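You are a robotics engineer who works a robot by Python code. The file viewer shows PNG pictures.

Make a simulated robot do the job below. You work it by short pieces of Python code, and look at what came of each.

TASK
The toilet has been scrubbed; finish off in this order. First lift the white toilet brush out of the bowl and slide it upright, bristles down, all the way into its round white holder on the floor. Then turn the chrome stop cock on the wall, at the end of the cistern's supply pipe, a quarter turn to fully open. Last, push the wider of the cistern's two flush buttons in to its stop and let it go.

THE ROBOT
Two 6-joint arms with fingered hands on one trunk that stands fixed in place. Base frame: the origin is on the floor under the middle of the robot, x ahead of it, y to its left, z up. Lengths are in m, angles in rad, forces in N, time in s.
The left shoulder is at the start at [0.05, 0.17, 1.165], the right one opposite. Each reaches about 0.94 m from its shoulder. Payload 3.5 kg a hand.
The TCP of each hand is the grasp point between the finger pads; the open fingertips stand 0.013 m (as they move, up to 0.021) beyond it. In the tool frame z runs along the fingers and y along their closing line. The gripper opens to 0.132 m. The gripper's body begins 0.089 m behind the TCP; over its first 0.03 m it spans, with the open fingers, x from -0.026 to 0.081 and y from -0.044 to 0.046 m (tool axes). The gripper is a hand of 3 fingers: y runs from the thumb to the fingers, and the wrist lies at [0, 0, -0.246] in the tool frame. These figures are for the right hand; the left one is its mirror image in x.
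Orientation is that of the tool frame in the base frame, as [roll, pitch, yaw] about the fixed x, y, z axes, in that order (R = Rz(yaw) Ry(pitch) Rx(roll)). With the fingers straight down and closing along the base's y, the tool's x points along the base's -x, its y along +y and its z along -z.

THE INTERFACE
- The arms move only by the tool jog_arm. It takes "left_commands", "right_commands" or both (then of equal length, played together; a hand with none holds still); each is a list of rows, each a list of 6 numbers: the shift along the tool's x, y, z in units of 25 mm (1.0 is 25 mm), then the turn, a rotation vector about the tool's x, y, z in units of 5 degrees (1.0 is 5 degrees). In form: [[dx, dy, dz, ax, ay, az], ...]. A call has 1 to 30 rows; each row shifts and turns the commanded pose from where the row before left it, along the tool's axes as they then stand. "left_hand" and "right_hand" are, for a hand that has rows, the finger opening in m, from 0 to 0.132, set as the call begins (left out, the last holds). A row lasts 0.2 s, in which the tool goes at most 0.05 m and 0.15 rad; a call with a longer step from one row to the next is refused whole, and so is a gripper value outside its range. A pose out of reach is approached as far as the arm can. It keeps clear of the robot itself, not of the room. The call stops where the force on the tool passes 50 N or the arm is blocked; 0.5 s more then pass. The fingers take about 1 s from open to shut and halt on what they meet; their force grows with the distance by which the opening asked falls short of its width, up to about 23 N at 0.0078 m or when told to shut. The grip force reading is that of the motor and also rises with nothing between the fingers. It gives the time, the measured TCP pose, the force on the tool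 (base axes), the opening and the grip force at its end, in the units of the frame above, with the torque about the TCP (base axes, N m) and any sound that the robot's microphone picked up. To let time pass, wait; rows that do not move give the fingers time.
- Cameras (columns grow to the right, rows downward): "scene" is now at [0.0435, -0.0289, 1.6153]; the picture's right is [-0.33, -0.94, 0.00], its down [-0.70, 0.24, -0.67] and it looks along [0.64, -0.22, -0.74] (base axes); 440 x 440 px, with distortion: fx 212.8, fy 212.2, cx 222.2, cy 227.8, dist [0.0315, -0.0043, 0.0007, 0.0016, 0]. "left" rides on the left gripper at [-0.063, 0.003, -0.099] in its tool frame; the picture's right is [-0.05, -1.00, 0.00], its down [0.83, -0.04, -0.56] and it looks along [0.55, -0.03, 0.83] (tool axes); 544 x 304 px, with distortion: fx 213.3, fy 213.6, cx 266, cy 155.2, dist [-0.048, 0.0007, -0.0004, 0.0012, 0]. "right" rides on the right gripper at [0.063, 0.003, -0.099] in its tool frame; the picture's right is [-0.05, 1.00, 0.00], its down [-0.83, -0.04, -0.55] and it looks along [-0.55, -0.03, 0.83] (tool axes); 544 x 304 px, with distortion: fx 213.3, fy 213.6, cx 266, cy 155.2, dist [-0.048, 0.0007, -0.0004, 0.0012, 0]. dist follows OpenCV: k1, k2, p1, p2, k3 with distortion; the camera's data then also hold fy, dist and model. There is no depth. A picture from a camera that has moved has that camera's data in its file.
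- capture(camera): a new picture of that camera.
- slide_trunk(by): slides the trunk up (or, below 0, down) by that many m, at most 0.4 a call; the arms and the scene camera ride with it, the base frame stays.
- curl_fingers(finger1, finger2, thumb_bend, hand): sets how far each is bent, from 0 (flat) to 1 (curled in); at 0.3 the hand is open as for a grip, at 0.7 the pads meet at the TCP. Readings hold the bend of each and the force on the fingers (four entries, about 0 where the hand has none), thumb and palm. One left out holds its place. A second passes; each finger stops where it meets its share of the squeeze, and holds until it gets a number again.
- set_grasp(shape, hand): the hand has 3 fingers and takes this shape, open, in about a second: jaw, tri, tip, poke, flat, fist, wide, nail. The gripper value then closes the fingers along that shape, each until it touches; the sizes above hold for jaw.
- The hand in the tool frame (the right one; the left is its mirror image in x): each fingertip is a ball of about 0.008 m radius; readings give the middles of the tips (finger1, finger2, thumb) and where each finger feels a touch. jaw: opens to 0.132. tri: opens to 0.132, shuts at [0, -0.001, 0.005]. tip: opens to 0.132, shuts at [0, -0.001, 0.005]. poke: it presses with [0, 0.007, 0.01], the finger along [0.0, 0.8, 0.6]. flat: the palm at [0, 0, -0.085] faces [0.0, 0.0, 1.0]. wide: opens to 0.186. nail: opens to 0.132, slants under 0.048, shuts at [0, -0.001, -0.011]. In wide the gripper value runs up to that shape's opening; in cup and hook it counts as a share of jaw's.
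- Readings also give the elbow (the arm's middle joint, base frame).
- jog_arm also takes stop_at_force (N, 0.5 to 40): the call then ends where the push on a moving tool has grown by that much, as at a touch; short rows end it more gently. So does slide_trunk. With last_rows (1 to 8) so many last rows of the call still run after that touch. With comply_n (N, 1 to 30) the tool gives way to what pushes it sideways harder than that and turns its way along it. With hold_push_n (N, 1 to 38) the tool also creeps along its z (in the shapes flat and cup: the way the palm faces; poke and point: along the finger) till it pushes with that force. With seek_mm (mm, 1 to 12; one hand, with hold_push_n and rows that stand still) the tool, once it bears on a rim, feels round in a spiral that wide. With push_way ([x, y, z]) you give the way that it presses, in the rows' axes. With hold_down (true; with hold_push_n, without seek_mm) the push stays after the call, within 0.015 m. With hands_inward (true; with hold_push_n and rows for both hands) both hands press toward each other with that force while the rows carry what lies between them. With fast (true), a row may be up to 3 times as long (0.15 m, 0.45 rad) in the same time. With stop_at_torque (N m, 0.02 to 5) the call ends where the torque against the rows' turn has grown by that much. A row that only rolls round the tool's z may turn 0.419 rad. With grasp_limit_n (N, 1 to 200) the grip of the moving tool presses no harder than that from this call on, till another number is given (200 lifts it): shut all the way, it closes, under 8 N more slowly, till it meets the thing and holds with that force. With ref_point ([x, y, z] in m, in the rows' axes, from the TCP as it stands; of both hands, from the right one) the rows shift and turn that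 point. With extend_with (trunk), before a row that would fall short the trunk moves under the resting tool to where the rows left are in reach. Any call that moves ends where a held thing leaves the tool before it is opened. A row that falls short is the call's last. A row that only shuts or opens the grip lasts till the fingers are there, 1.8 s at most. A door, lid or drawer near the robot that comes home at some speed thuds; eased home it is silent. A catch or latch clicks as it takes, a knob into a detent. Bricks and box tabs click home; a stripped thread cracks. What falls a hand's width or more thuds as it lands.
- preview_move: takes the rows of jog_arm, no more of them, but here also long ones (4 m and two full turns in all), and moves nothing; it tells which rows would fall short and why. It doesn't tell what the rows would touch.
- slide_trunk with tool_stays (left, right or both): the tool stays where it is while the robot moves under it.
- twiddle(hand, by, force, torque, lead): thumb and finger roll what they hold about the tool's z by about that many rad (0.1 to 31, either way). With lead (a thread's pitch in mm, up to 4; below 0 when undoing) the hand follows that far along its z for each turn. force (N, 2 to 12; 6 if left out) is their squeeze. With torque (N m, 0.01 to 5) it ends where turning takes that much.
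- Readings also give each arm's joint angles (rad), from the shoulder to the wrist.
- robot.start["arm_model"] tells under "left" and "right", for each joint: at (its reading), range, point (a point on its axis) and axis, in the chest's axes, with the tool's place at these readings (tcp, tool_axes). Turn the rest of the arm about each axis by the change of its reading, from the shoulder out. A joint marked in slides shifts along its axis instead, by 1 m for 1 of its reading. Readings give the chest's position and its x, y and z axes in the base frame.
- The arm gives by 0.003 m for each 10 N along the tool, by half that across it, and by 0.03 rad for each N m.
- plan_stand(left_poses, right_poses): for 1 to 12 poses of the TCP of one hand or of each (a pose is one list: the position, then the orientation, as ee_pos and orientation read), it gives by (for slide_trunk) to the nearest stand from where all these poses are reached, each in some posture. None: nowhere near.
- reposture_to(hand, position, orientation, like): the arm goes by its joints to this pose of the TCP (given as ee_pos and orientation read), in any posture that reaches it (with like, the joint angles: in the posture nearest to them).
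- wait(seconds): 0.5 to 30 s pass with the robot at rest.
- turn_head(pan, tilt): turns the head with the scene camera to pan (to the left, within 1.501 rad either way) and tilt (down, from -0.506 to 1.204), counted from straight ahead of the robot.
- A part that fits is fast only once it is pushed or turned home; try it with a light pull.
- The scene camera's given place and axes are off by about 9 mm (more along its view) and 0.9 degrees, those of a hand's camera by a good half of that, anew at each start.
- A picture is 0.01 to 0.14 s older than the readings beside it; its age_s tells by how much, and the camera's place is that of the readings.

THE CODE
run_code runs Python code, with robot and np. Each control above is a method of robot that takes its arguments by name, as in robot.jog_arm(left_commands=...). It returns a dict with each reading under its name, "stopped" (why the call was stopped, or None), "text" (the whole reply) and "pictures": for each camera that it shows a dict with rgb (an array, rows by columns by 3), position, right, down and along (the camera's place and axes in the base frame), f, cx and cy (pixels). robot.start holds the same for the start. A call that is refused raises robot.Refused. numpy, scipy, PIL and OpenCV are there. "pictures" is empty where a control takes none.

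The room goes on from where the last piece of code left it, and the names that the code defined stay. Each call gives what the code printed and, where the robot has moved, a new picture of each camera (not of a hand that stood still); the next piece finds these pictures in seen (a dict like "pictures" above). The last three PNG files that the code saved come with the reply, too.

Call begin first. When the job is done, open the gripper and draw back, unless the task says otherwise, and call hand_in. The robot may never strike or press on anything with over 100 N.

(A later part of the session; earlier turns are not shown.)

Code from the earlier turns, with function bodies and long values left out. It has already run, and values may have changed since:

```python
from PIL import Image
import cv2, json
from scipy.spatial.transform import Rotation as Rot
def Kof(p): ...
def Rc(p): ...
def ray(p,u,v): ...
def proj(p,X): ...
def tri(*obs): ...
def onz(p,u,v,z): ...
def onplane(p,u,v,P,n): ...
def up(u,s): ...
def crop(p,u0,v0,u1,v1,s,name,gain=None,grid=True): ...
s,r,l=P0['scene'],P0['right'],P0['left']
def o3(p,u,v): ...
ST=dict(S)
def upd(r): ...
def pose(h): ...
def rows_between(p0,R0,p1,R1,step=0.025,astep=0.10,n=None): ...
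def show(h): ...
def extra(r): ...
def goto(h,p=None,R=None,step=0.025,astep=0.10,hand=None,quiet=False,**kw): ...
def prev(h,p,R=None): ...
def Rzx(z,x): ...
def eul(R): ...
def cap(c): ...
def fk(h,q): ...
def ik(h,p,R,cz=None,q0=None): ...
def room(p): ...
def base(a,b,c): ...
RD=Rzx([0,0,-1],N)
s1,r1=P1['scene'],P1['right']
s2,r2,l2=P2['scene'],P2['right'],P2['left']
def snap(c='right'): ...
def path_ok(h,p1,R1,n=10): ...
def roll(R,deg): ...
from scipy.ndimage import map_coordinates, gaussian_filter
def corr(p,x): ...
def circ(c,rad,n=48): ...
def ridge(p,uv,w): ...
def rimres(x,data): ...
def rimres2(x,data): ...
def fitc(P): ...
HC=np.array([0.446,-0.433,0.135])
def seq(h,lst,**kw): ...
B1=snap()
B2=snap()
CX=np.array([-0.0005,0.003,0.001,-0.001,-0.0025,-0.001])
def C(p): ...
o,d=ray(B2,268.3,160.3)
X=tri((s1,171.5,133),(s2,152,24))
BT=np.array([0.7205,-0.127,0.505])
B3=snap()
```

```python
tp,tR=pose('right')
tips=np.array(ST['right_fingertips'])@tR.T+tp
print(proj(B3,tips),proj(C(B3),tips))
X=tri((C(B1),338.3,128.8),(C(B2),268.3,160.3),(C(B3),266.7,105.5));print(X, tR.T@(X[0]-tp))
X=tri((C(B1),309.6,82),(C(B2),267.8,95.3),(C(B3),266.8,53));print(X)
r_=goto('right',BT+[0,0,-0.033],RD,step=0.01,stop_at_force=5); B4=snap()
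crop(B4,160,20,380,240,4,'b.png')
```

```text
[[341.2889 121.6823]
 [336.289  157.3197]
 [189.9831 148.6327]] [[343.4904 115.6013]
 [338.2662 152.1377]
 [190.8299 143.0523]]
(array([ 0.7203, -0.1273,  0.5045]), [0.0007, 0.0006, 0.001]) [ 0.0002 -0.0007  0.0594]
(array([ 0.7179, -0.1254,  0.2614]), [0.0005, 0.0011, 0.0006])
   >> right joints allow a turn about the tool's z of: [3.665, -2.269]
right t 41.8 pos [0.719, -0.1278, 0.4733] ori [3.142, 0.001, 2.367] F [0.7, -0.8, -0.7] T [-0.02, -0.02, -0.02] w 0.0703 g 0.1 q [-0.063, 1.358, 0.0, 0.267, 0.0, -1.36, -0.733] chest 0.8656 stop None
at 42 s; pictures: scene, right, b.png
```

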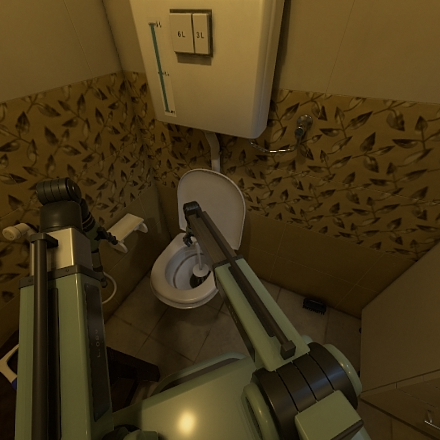

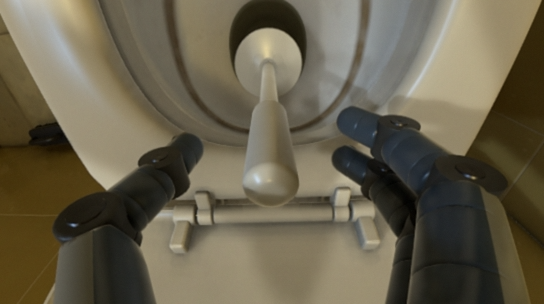

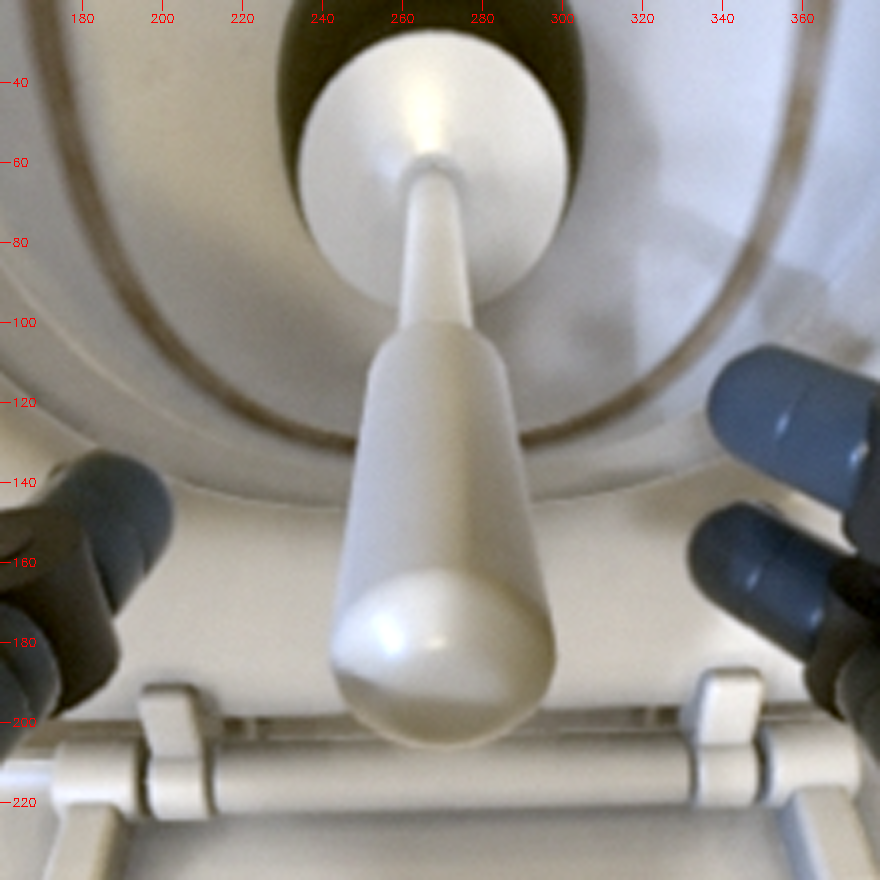

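```python
def still(h,n=3,hand=None,**kw):
    a={h+'_commands':[[0]*6]*n}
    if hand is not None: a[h+'_hand']=hand
    r=upd(robot.jog_arm(**a,**kw));extra(r);show(h);return r
goto('right',[0.7192,-0.1257,0.472],RD,hand=0.04); still('right',2)
p=snap();crop(p,160,20,380,240,4,'a.png')
r_=still('right',6,hand=0.0);print(r_['text'])
B5=snap();crop(B5,160,20,380,240,4,'b.png')
```

```text
>> right joints allow a turn about the tool's z of: [3.665, -2.269]
right t 42.6 pos [0.7218, -0.127, 0.471] ori [3.142, 0.001, 2.367] F [-0.2, 0.9, 0.5] T [-0.03, 0.01, -0.02] w 0.0434 g 4.0 q [-0.066, 1.356, 0.0, 0.267, 0.0, -1.356, -0.73] chest 0.8656 stop None
   >> right joints allow a turn about the tool's z of: [3.665, -2.269]
right t 43.3 pos [0.7218, -0.1271, 0.471] ori [3.142, 0.001, 2.367] F [-1.1, -0.2, -0.4] T [-0.01, 0.0, -0.05] w 0.0385 g 0.0 q [-0.066, 1.356, 0.0, 0.267, 0.0, -1.356, -0.73] chest 0.8656 stop None
   >> right joints allow a turn about the tool's z of: [3.665, -2.269]
right t 45.5 pos [0.7218, -0.1271, 0.4708] ori [3.142, 0.001, 2.367] F [0.5, 0.0, 0.2] T [0.0, -0.02, -0.02] w 0.0135 g 15.9 q [-0.066, 1.356, 0.0, 0.267, 0.0, -1.354, -0.73] chest 0.8656 stop None
time: 45.5
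left_ee_pos: [0.5, 0.1708, 0.7895]
left_orientation: [-3.139, 0.001, -1.824]
left_wrist_force: [0.3, -0.7, -1.3]
left_mean force: [0.05, -0.14, 0.15]
left_torque: [0.0, 0.0, 0.0]
left_gripper_width: 0.1318
left_grip_force: 0.0
left_shape: jaw
left_bend: [0.3, 0.3, 0.3]
left_finger forces: [0.0, 0.1, 0.1, 0.0, 0.0, 0.0]
left_fingertips: [[-0.0118, 0.0736, 0.0049], [0.0127, 0.074, 0.0047], [0.0, -0.0747, 0.004]]
left_joint angles: [0.002, 1.936, 0.0, 0.059, -0.002, -1.932, 2.887]
left_elbow: [0.4075, 0.1697, 0.9992]
right_ee_pos: [0.7218, -0.1271, 0.4708]
right_orientation: [3.142, 0.001, 2.367]
right_wrist_force: [0.5, 0.0, 0.2]
right_mean force: [-0.09, -0.1, 0.01]
right_torque: [0.0, -0.02, -0.02]
right_gripper_width: 0.0135
right_grip_force: 15.9
right_shape: jaw
right_bend: [0.68, 0.66, 0.65]
right_finger forces: [6.0, 8.9, 0.1, 0.0, 15.1, 0.0]
right_fingertips: [[0.012, 0.0117, 0.0043], [-0.0125, 0.0148, 0.0059], [0.0003, -0.0175, 0.0041]]
right_touch: [[0.0081, 0.0078, 0.0048], [-0.0084, 0.0099, 0.007], [-0.0007, -0.0109, 0.0036]]
right_joint angles: [-0.066, 1.356, 0.0, 0.267, 0.0, -1.354, -0.73]
right_elbow: [0.6223, -0.1302, 0.74]
right joints allow a turn about the tool's z of: [3.665, -2.269]
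trunk travel left (down, up): [-0.35, 0.36]
chest position: [-0.0007, 0.0001, 0.8656]
chest axes: [[1.0, 0.0, -0.0003], [0.0, 1.0, 0.0], [0.0003, 0.0, 1.0]]
head pan, tilt: [-0.335, 0.831]
at 46 s; pictures: scene, right, a.png, b.png
```

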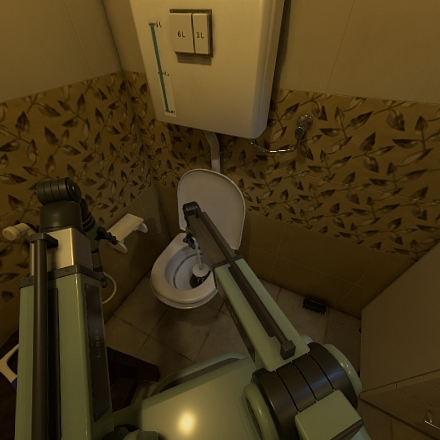

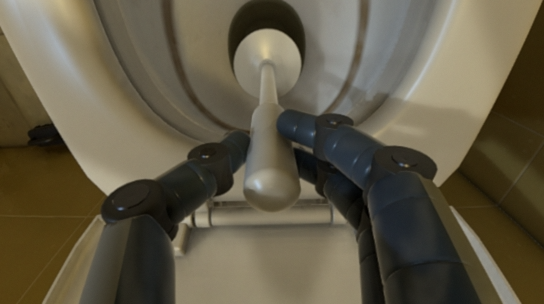

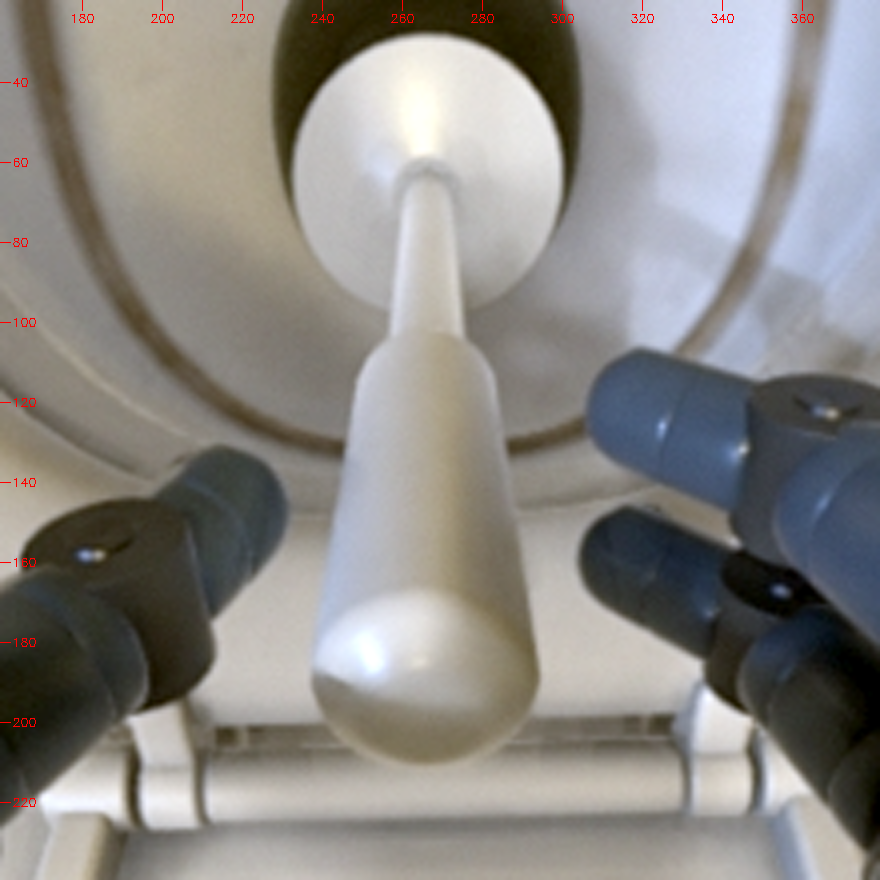

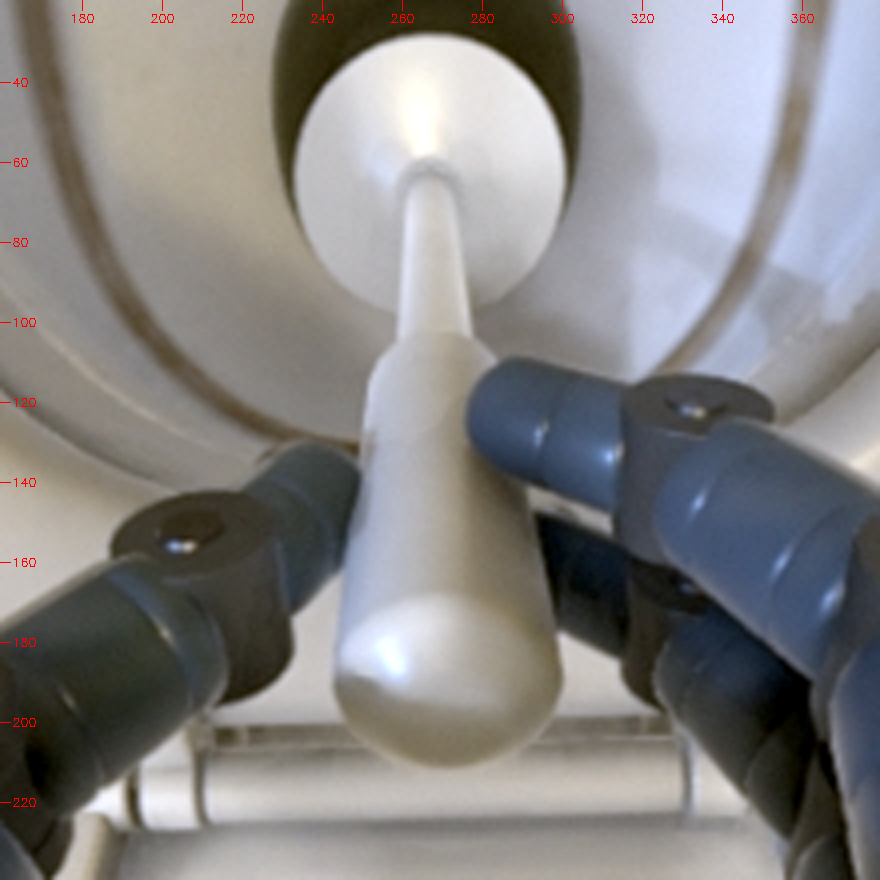

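```python
for z in (0.40,0.42,0.43):
    print(z,room(onz(B4,268,146,z)),room(onz(B2,268,146.5,z)),room(onz(B2,184,40,z)),room(onz(B2,349,40,z)))
print(room(pose('right')[0]))
print('sump front',room(onz(B2,268,48,0.2)))
goto('right',pose('right')[0]+[0,0,0.03],RD,step=0.005,stop_at_force=8)
r_=upd(robot.wait(seconds=1));print([l for l in r_['text'].split('\n') if l.startswith('right')])
```

```text
0.4 [0.4238 0.1956 0.4   ] [0.4218 0.1971 0.4   ] [0.5273 0.3708 0.4   ] [0.3053 0.3591 0.4   ]
0.42 [0.4234 0.2077 0.42  ] [0.4214 0.2093 0.42  ] [0.5203 0.3721 0.42  ] [0.3122 0.3612 0.42  ]
0.43 [0.4232 0.2137 0.43  ] [0.4211 0.2154 0.43  ] [0.5167 0.3728 0.43  ] [0.3156 0.3622 0.43  ]
[0.4207 0.2362 0.4708]
sump front [0.4146 0.3302 0.2   ]
   >> right joints allow a turn about the tool's z of: [3.665, -2.269]
right t 47.4 pos [0.7206, -0.1238, 0.5021] ori [3.142, 0.001, 2.367] F [0.1, -0.7, -1.6] T [0.01, 0.0, 0.05] w 0.0135 g 22.9 q [-0.068, 1.398, 0.0, 0.262, 0.0, -1.398, -0.728] chest 0.8656 stop None
['right_ee_pos: [0.7208, -0.1239, 0.5016]', 'right_orientation: [3.142, 0.001, 2.367]', 'right_wrist_force: [-0.6, -0.1, -1.0]', 'right_mean force: [-0.04, 0.02, -1.37]', 'right_torque: [0.0, 0.0, -0.04]', 'right_gripper_width: 0.0135', 'right_grip_force: 22.8', 'right_shape: jaw', 'right_bend: [0.68, 0.66, 0.65]', 'right_finger forces: [8.9, 12.7, 0.0, 0.0, 21.2, 0.0]', 'right_fingertips: [[0.012, 0.0117, 0.0043], [-0.0125, 0.0148, 0.0059], [-0.0005, -0.0153, 0.0044]]', 'right_touch: [[0.0084, 0.0077, 0.0045], [-0.0096, 0.0116, 0.0057], [-0.0006, -0.0115, 0.0042]]', 'right_joint angles: [-0.068, 1.398, 0.0, 0.262, 0.0, -1.398, -0.728]', 'right_elbow: [0.6209, -0.1302, 0.7657]']
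at 48 s; pictures: scene, right
```

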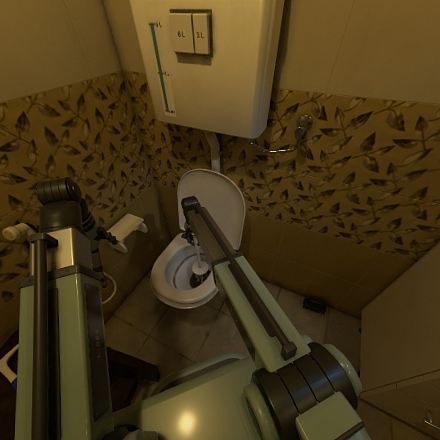

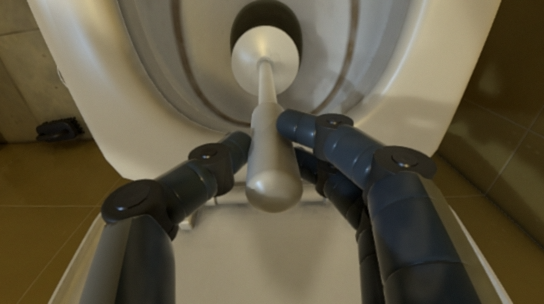

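```python
seq('right',[(base(0.419,0.272,0.53),RD),(base(0.418,0.30,0.60),RD),(base(0.418,0.33,0.68),RD)],step=0.008,stop_at_force=3)
seq('right',[(base(0.418,0.34,0.81),RD)],step=0.012,stop_at_force=3)
r_=upd(robot.wait(seconds=3));print([l for l in r_['text'].split('\n') if l.startswith('right')])
Lp=cap('left');Sp=cap('scene');Rp=cap('right')
crop(Lp,240,60,460,260,5,'a.png');crop(Sp,140,160,270,320,6,'b.png')
```

```text
>> right joints allow a turn about the tool's z of: [3.665, -2.269]
right t 50.6 pos [0.6976, -0.1041, 0.5308] ori [3.139, -0.012, 2.366] F [-0.5, 0.0, -1.8] T [0.02, 0.02, 0.01] w 0.0135 g 22.7 q [-0.098, 1.435, 0.0, 0.237, 0.012, -1.44, -0.7] chest 0.8656 stop None
   >> right joints allow a turn about the tool's z of: [3.665, -2.269]
right t 54.1 pos [0.6773, -0.079, 0.5992] ori [3.14, -0.001, 2.365] F [0.2, -0.8, -1.6] T [0.01, 0.02, 0.03] w 0.0136 g 22.6 q [-0.145, 1.539, 0.0, 0.213, 0.0, -1.539, -0.651] chest 0.8656 stop None
   >> right joints allow a turn about the tool's z of: [3.491, -2.269]
right t 58.1 pos [0.6562, -0.0575, 0.6809] ori [3.14, -0.001, 2.365] F [-0.6, 0.3, -1.5] T [-0.01, -0.01, 0.01] w 0.0136 g 23.4 q [-0.182, 1.67, 0.0, 0.199, 0.0, -1.67, -0.613] chest 0.8656 stop None
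   >> right joints allow a turn about the tool's z of: [3.491, -2.269]
right t 63.8 pos [0.6489, -0.0531, 0.8075] ori [-3.135, 0.004, 2.368] F [-0.2, 0.7, -1.6] T [-0.01, 0.06, -0.04] w 0.0136 g 23.3 q [-0.197, 1.871, 0.0, 0.22, -0.009, -1.874, -0.6] chest 0.8656 stop None
['right_ee_pos: [0.649, -0.053, 0.8076]', 'right_orientation: [-3.135, 0.004, 2.368]', 'right_wrist_force: [-0.5, -0.6, -1.8]', 'right_mean force: [0.12, -0.04, -1.29]', 'right_torque: [0.02, -0.02, 0.0]', 'right_gripper_width: 0.0136', 'right_grip_force: 22.7', 'right_shape: jaw', 'right_bend: [0.68, 0.66, 0.65]', 'right_finger forces: [9.0, 14.2, 0.0, 0.0, 21.7, 0.0]', 'right_fingertips: [[0.012, 0.0117, 0.0043], [-0.0124, 0.0146, 0.0056], [0.0, -0.0166, 0.0038]]', 'right_touch: [[0.0078, 0.0077, 0.0047], [-0.0096, 0.0106, 0.005], [-0.001, -0.0105, 0.004]]', 'right_joint angles: [-0.197, 1.871, 0.0, 0.22, -0.009, -1.874, -0.6]', 'right_elbow: [0.5567, -0.0717, 1.0248]']
at 67 s; pictures: scene, right, a.png, b.png
```

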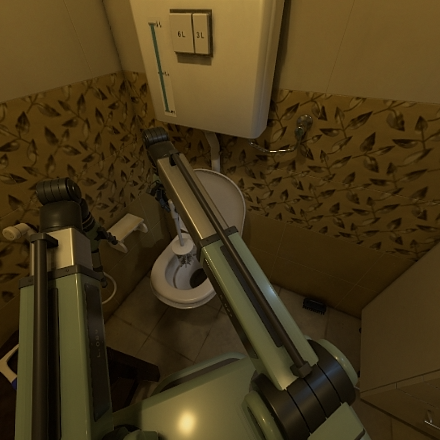

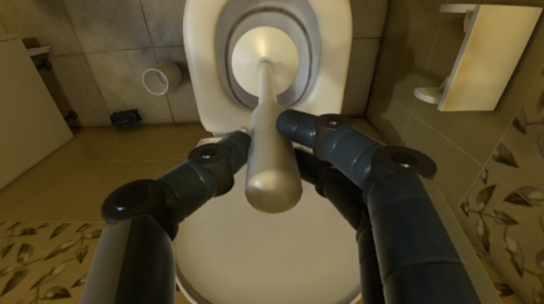

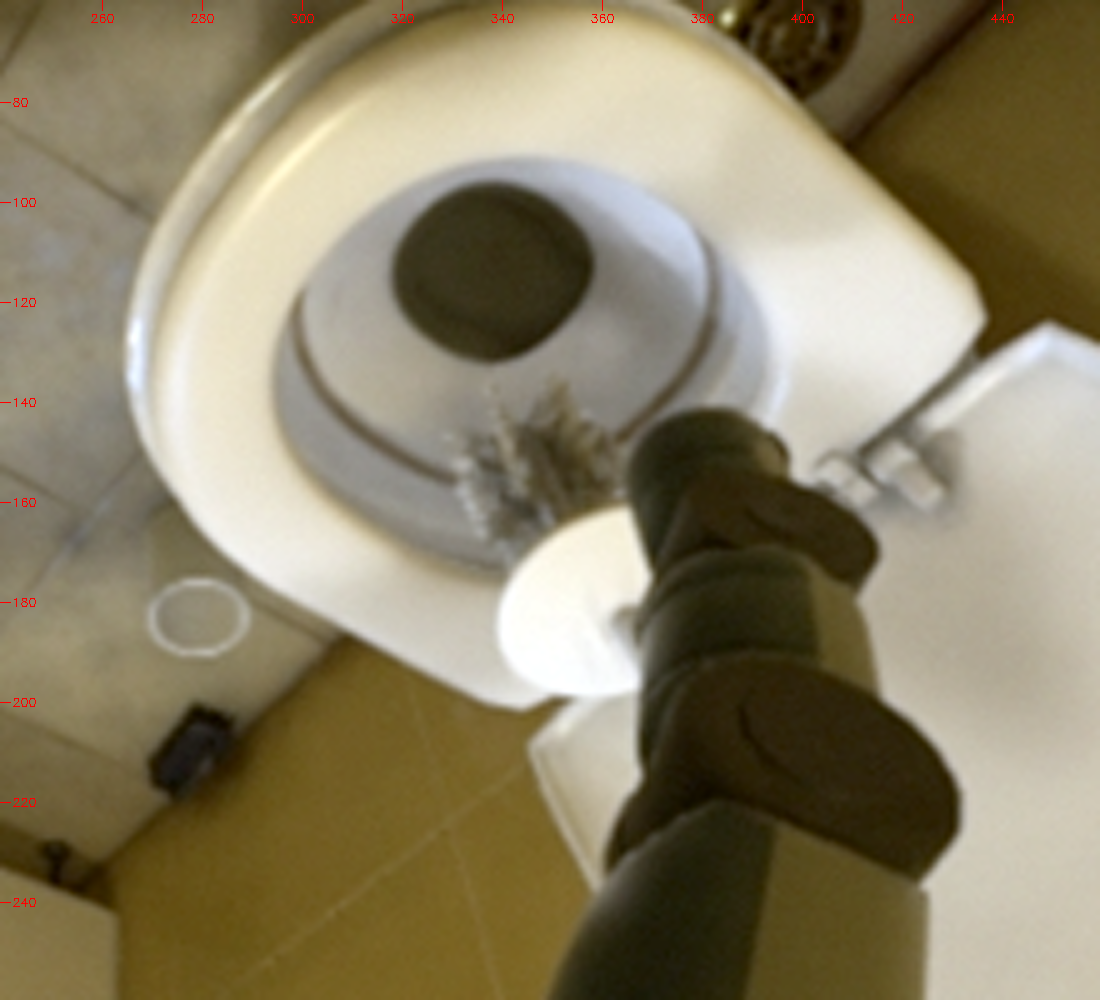

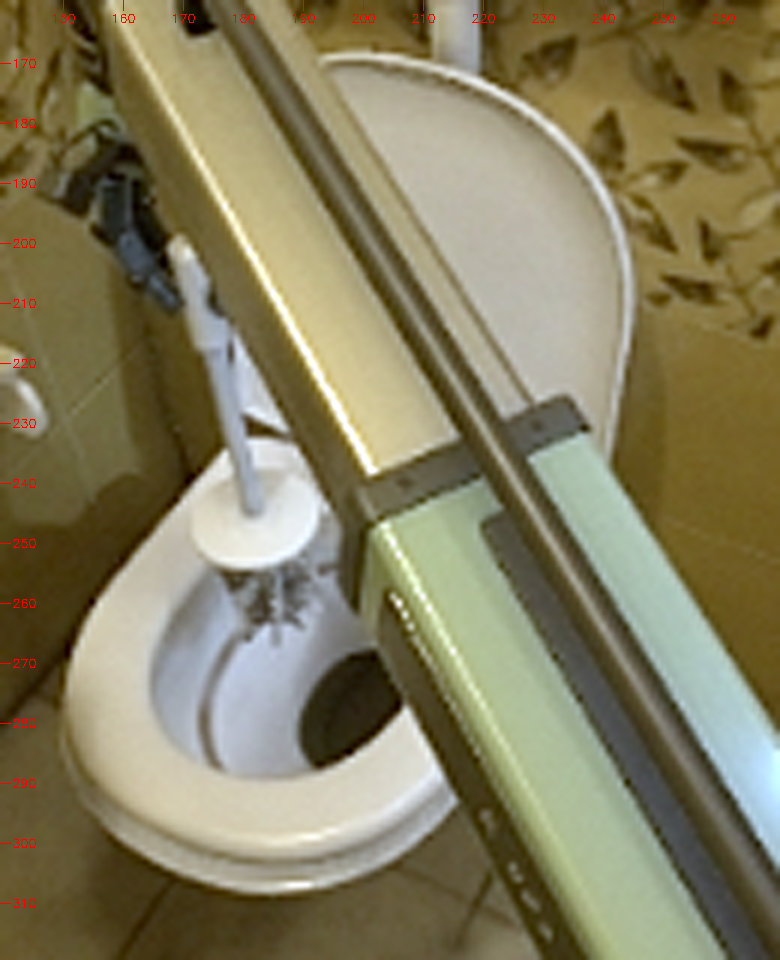

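```python
tp,tR=pose('right')
def overlay(p,box,s_,name,sets):
    im=crop(p,*box,s_,name)
    for pts,col in sets:
        for q in np.atleast_2d(proj(p,pts)): cv2.circle(im,(int((q[0]-box[0]+.5)*s_),int((q[1]-box[1]+.5)*s_)),2,col,-1)
    Image.fromarray(im).save(name)
def brushsets(tp):
    return [(np.array([tp-[0,0,d] for d in (0,0.1,0.2,0.3,0.35,0.4)]),(255,0,0)),(circ(tp-[0,0,0.209],0.047,24),(0,0,255)),(circ(tp-[0,0,0.33],0.035,16),(0,160,0))]
overlay(Lp,(300,110,420,220),8,'a.png',brushsets(tp))
overlay(Sp,(155,190,215,280),11,'b.png',brushsets(tp))
overlay(Rp,(200,10,340,220),5,'c.png',brushsets(tp))
```

```text
at 67 s; pictures: a.png, b.png, c.png
```

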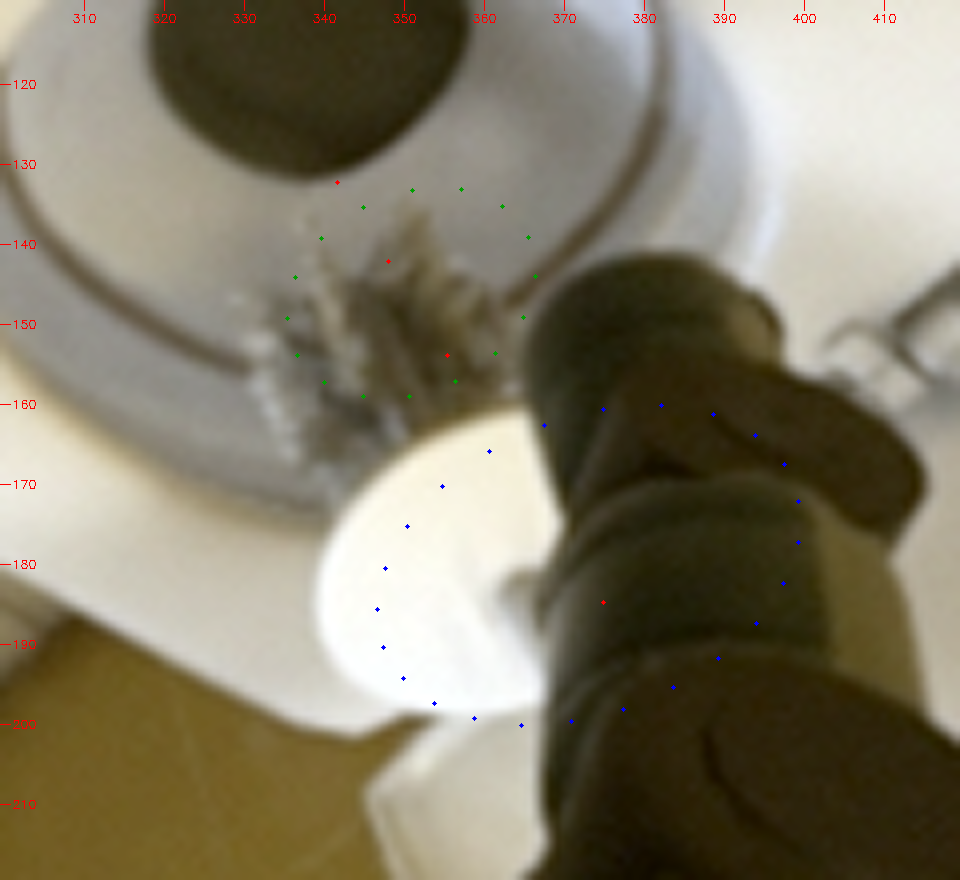

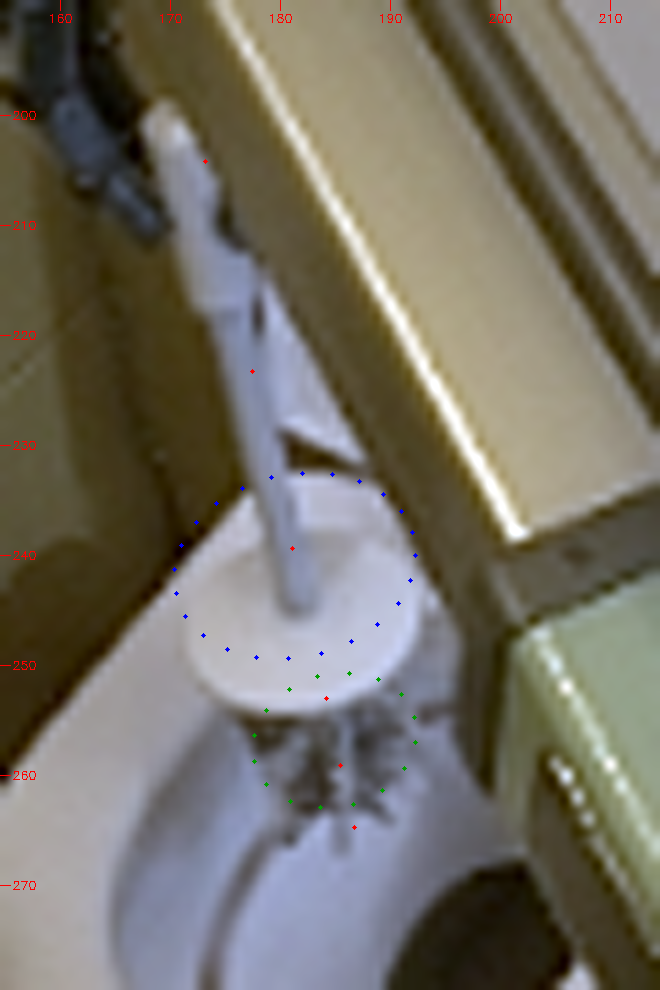

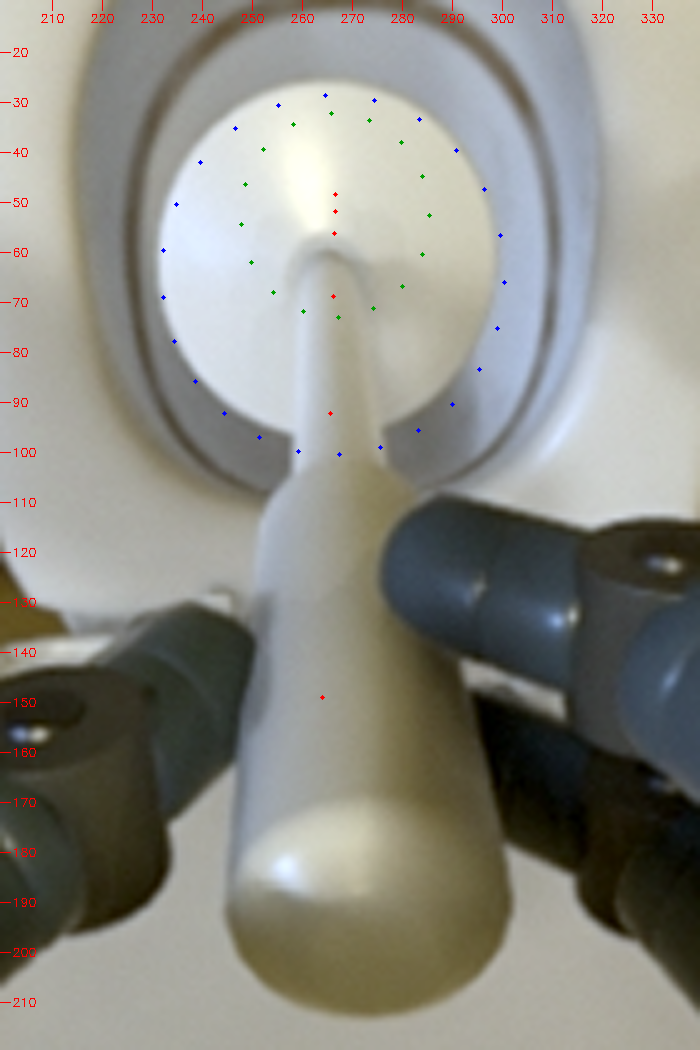

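```python
seq('right',[(base(0.418,0.34,0.835),RD)],step=0.012)
upd(robot.wait(seconds=6))
seq('right',[(base(0.68,0.30,0.835),RD),(base(0.77,0.275,0.77),RD),([HC[0],HC[1],0.62],RD)],step=0.018)
upd(robot.wait(seconds=1))
Lp=cap('left');Sp=cap('scene');Rp=cap('right')
tp,tR=pose('right')
overlay(Rp,(200,0,340,140),7,'c.png',[(circ(HC,0.046,24),(255,0,0))])
crop(Lp,240,140,340,260,8,'a.png');crop(Sp,230,230,320,340,8,'b.png')
```

```text
>> right joints allow a turn about the tool's z of: [3.491, -2.269]
right t 67.9 pos [0.6495, -0.0511, 0.8363] ori [-3.141, 0.0, 2.367] F [0.2, 0.4, -1.6] T [0.01, -0.01, 0.01] w 0.0136 g 23.3 q [-0.195, 1.913, 0.0, 0.229, 0.0, -1.911, -0.6] chest 0.8656 stop None
bad 10 [ 0.216  2.011  0.     0.084 -0.    -2.012 -1.011] [5]
Traceback (most recent call last):
  File "code23", line 4, in <module>
    seq('right',[(base(0.68,0.30,0.835),RD),(base(0.77,0.275,0.77),RD),([HC[0],HC[1],0.62],RD)],step=0.018)
    ~~~^^^^^^^^^^^^^^^^^^^^^^^^^^^^^^^^^^^^^^^^^^^^^^^^^^^^^^^^^^^^^^^^^^^^^^^^^^^^^^^^^^^^^^^^^^^^^^^^^^^^
  File "code15", line 4, in seq
    if not path_ok(h,pt,R): raise RuntimeError('path')
                            ^^^^^^^^^^^^^^^^^^^^^^^^^^
RuntimeError: path
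at 74 s; pictures: scene, right
```

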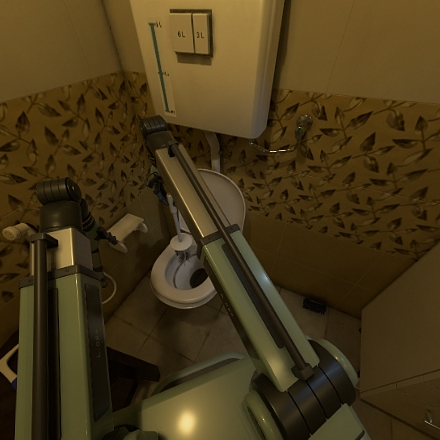

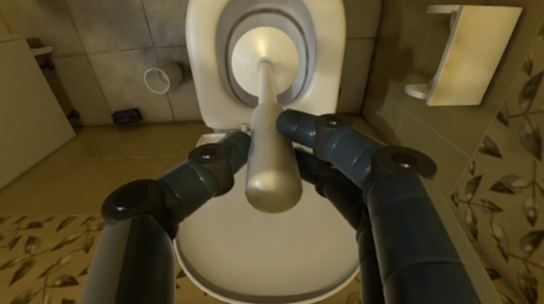

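```python
seq('right',[(base(0.68,0.29,0.82),RD),(base(0.77,0.27,0.76),RD),([HC[0],HC[1],0.62],RD)],step=0.018)
upd(robot.wait(seconds=1))
Lp=cap('left');Sp=cap('scene');Rp=cap('right')
tp,tR=pose('right')
overlay(Rp,(200,0,340,140),7,'c.png',[(circ(HC,0.046,24),(255,0,0))])
crop(Lp,240,140,340,260,8,'a.png');crop(Sp,230,230,320,340,8,'b.png')
```

```text
>> right joints allow a turn about the tool's z of: [4.014, -1.92]
right t 77.5 pos [0.504, -0.2732, 0.818] ori [3.141, 0.0, 2.367] F [-0.2, 0.2, -2.0] T [0.01, 0.01, -0.01] w 0.0134 g 23.0 q [0.225, 1.977, 0.0, 0.086, 0.002, -1.976, -1.021] chest 0.8656 stop None
   >> right joints allow a turn about the tool's z of: [4.189, -1.745]
right t 79.4 pos [0.4514, -0.3544, 0.7594] ori [3.141, 0.0, 2.367] F [-0.7, 0.1, -1.7] T [0.01, 0.0, 0.04] w 0.0134 g 22.7 q [0.431, 1.88, 0.0, 0.044, 0.002, -1.878, -1.227] chest 0.8656 stop None
   >> right joints allow a turn about the tool's z of: [4.363, -1.571]
right t 81.9 pos [0.4452, -0.4338, 0.6218] ori [3.141, 0.0, 2.367] F [0.2, 0.1, -1.8] T [0.0, 0.03, 0.01] w 0.0135 g 22.5 q [0.588, 1.578, 0.0, 0.054, 0.002, -1.578, -1.384] chest 0.8656 stop None
at 83 s; pictures: scene, right, c.png, a.png, b.png
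```

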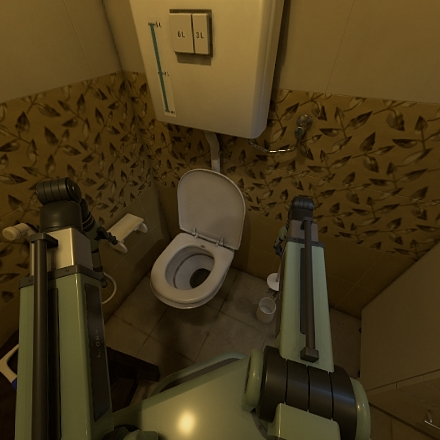

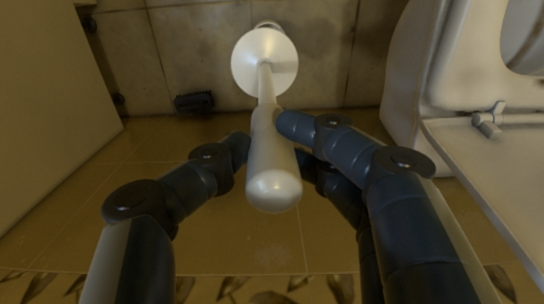

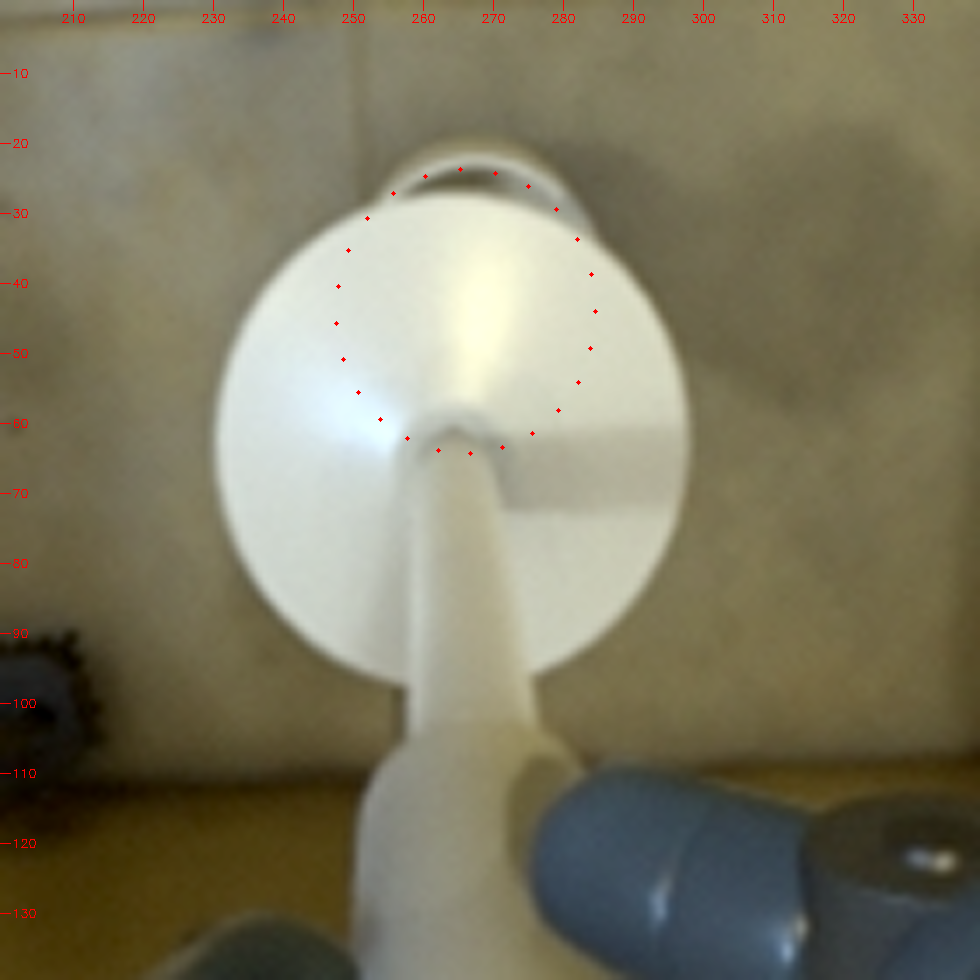

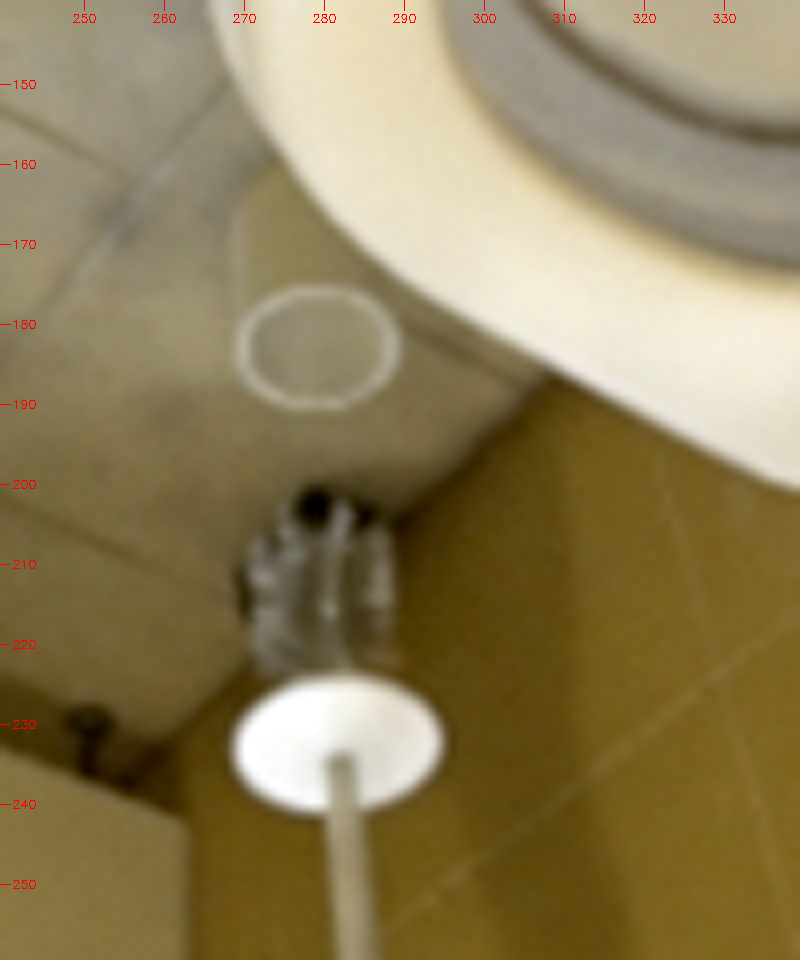

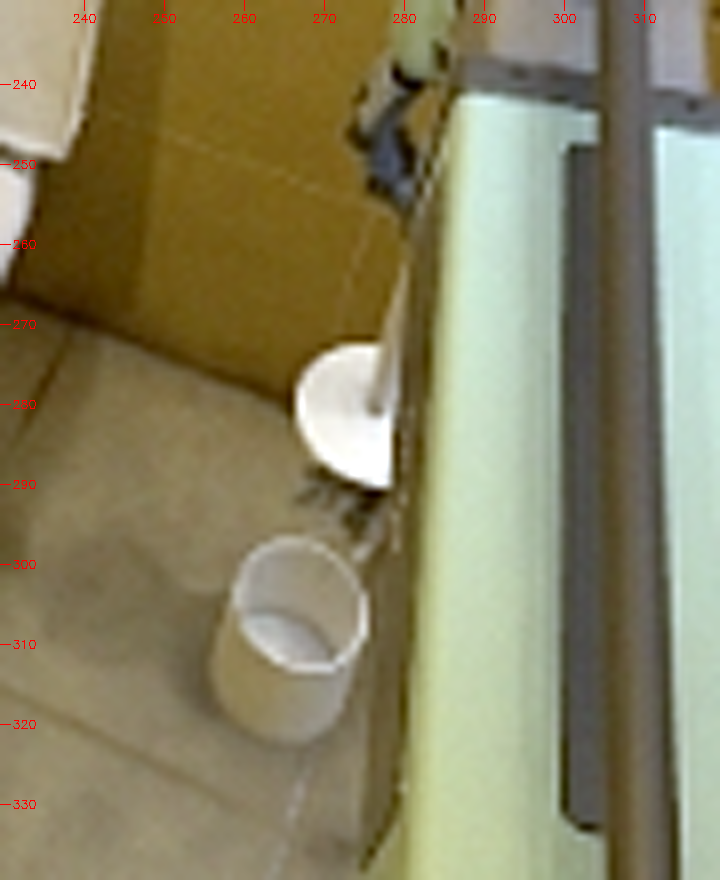

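```python
def edgepts(p,c,rad,angs,w=5,sign=1):
    g=gaussian_filter(p['rgb'].astype(float).mean(2),0.6);out=[]
    for a in angs:
        d=np.array([np.cos(a),np.sin(a)]);ts=np.arange(rad-w,rad+w,0.1);pts=np.array(c)+ts[:,None]*d
        v=map_coordinates(g,[pts[:,1],pts[:,0]],order=3,mode='nearest');i=(-sign*np.gradient(v)).argmax();out.append(pts[i])
    return np.array(out)
def brush_meas(p,tp,f=lambda p:p):
    angs=np.radians(np.r_[np.arange(115,425,10)])
    e=edgepts(p,(264.3,62.3),34.5,angs,6);q=f(p)
    cd=fitc(np.array([onz(q,u,v,tp[2]-0.209) for u,v in e]))
    return cd
for f in (lambda p:p,C):
    cd=brush_meas(Rp,tp,f)
    top=onz(f(Rp),274,191,tp[2]+0.033)
    hr=onz(f(Rp),267.3,42.4,0.135)-onz(Rp,*proj(Rp,circ(HC,0.046)).mean(0),0.135)+HC
    print('disc',cd,'top',top,'holder',hr,'tcp',tp)
    print(' disc-holder (tool axes)',tR.T@np.r_[cd[:2]-hr[:2],0],' disc-top',tR.T@np.r_[cd[:2]-top[:2],0],' disc-tcp',tR.T@np.r_[cd[:2]-tp[:2],0])
overlay(Lp,(250,160,320,300),7,'a.png',[(circ(HC,0.046,24),(255,0,0))]+brushsets(tp))
```

```text
disc [ 0.4411 -0.4321  0.0461  0.0003] top [ 0.4485 -0.4316  0.6549] holder [ 0.4452 -0.4275  0.135 ] tcp [ 0.4452 -0.4341  0.6219]
 disc-holder (tool axes) [-0.0003 -0.0061 -0.    ]  disc-top [ 0.0049 -0.0055 -0.    ]  disc-tcp [ 0.0043 -0.0014 -0.    ]
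disc [ 0.4425 -0.4356  0.0462  0.0003] top [ 0.4507 -0.435   0.6549] holder [ 0.4462 -0.4316  0.135 ] tcp [ 0.4452 -0.4341  0.6219]
 disc-holder (tool axes) [-0.0002 -0.0054 -0.    ]  disc-top [ 0.0054 -0.0062 -0.    ]  disc-tcp [ 0.0009 -0.003  -0.    ]
at 83 s; pictures: a.png
```

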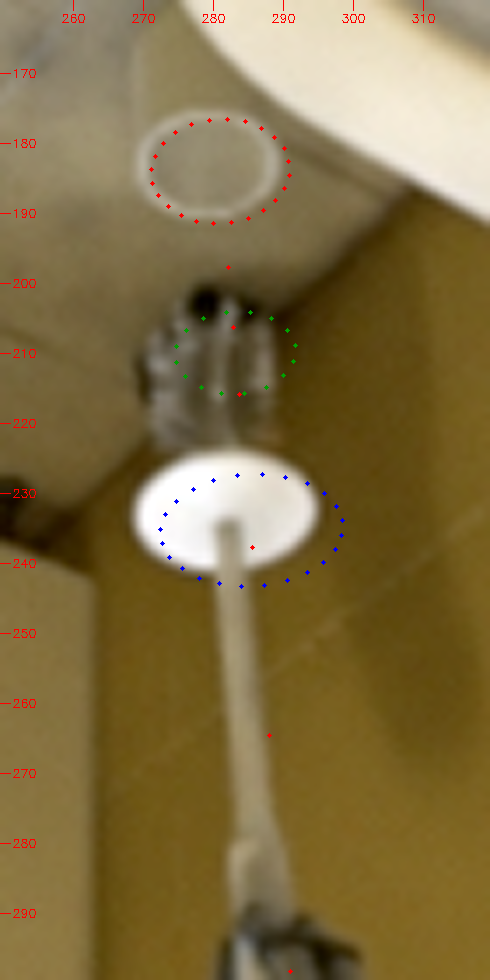

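```python
ax_t=np.array([0.018,-0.024,1]);ax_t/=np.linalg.norm(ax_t)
disc_t=np.array([0.0009,-0.003,0.209])
v=RD@ax_t;w=np.cross(v,[0,0,-1]);RB=Rot.from_rotvec(w).as_matrix()@RD;print(RB@ax_t)
HX=np.array([0.4462,-0.4318])
def tcp_for(z): 
    o=RB@disc_t;return np.array([HX[0]-o[0],HX[1]-o[1],z])
goto('right',tcp_for(0.56),RB,step=0.015);still('right',3)
def check():
    global Lp,Sp,Rp,tp,tR
    Lp=cap('left');Sp=cap('scene');Rp=cap('right');tp,tR=pose('right')
    cd=brush_meas(Rp,tp,C);print('disc',cd,'off',cd[:2]-HX,'pred',tp+tR@disc_t, 'top',onz(C(Rp),274,191,tp[2]+0.033))
    overlay(C(Rp),(200,0,340,220),4,'c.png',[(circ([*HX,0.135],0.046,24),(255,0,0))])
    crop(Lp,250,150,310,260,9,'a.png');crop(Sp,240,260,300,330,12,'b.png')
check()
```

```text
[-0. -0. -1.]
   >> right joints allow a turn about the tool's z of: [4.363, -1.571]
right t 84.5 pos [0.4433, -0.4289, 0.559] ori [3.118, 0.023, 2.358] F [-0.5, 0.2, -1.5] T [0.01, -0.03, 0.02] w 0.0135 g 23.0 q [0.593, 1.443, 0.0, 0.049, 0.019, -1.417, -1.386] chest 0.8656 stop None
   >> right joints allow a turn about the tool's z of: [4.363, -1.571]
right t 85.2 pos [0.4433, -0.4293, 0.5587] ori [3.118, 0.023, 2.358] F [0.0, -0.1, -0.7] T [-0.02, 0.02, 0.03] w 0.0134 g 22.7 q [0.593, 1.443, 0.0, 0.049, 0.019, -1.417, -1.386] chest 0.8656 stop None
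disc [ 0.4478 -0.4299  0.0463  0.0003] off [0.0016 0.0019] pred [ 0.4474 -0.4307  0.3497] top [ 0.4484 -0.4309  0.5917]
at 85 s; pictures: scene, right, c.png, a.png, b.png
```

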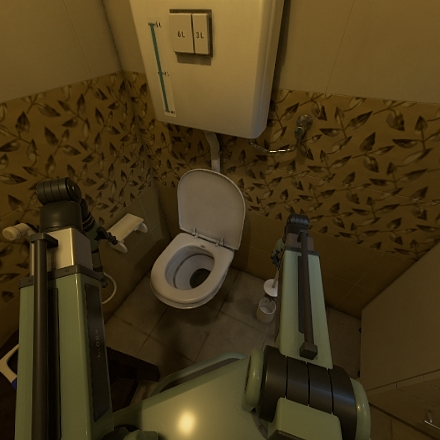

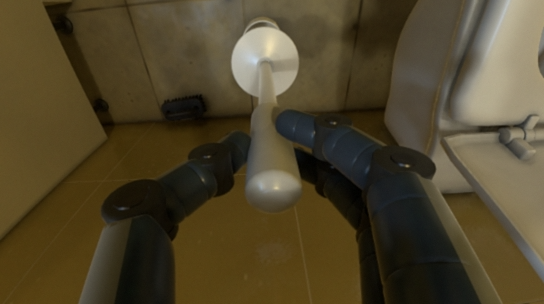

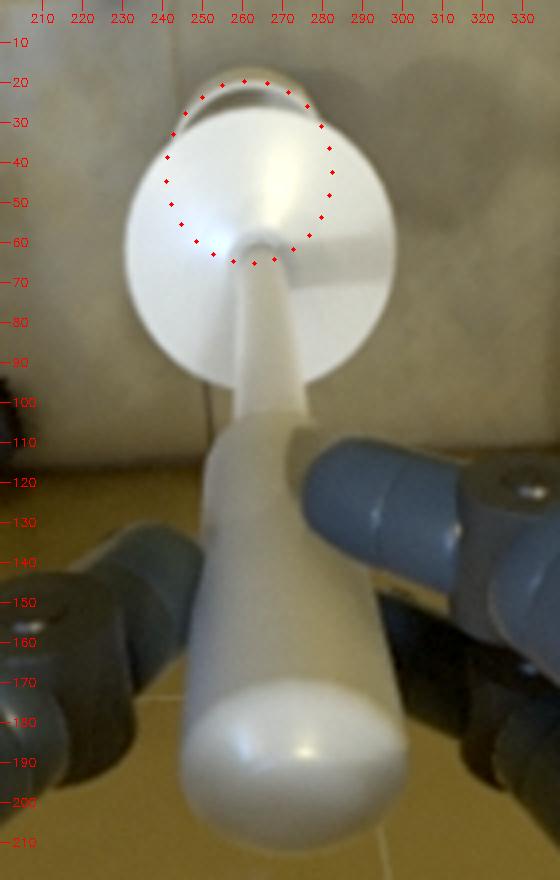

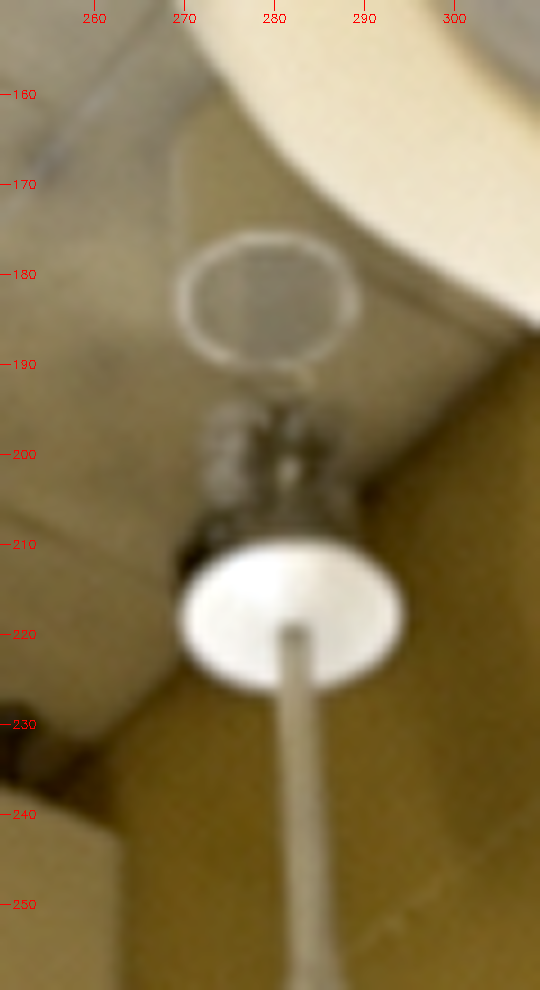

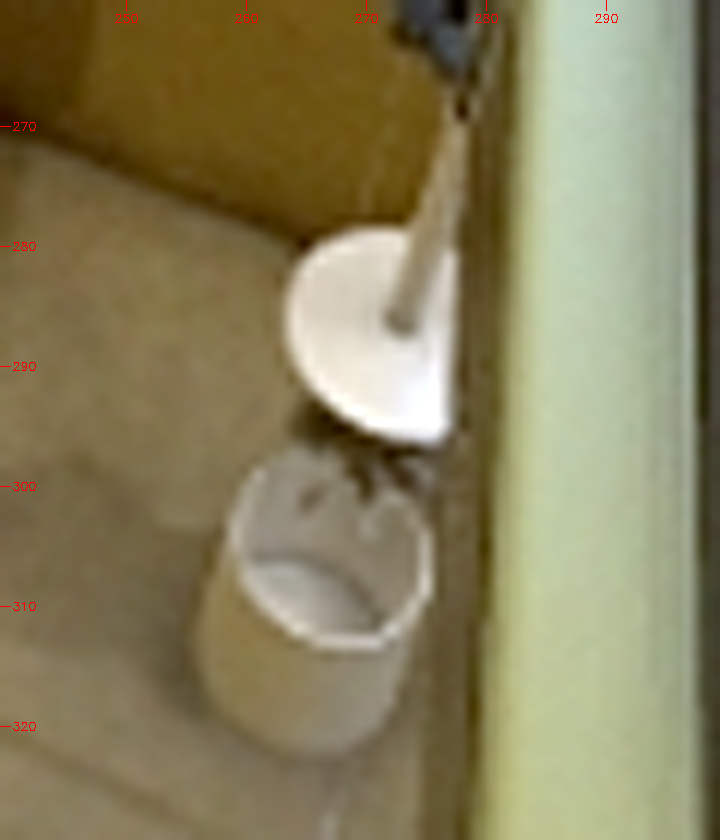

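```python
goto('right',tcp_for(0.50),RB,step=0.01,stop_at_force=2.5);still('right',3)
check()
```

```text
>> right joints allow a turn about the tool's z of: [4.363, -1.571]
right t 88.0 pos [0.4433, -0.4319, 0.4998] ori [3.119, 0.021, 2.368] F [-0.2, -1.3, -1.5] T [-0.02, 0.02, -0.02] w 0.0135 g 23.4 q [0.597, 1.323, 0.0, 0.061, 0.021, -1.297, -1.4] chest 0.8656 stop None
   >> right joints allow a turn about the tool's z of: [4.363, -1.571]
right t 88.7 pos [0.4433, -0.4319, 0.4996] ori [3.119, 0.021, 2.368] F [0.3, 0.3, -2.1] T [0.0, -0.03, -0.02] w 0.0135 g 22.7 q [0.597, 1.323, 0.0, 0.061, 0.021, -1.297, -1.4] chest 0.8656 stop None
disc [ 0.4469 -0.4317  0.0464  0.0003] off [0.0007 0.0001] pred [ 0.447  -0.4331  0.2906] top [ 0.4483 -0.433   0.5326]
at 89 s; pictures: scene, right, c.png, a.png, b.png
```

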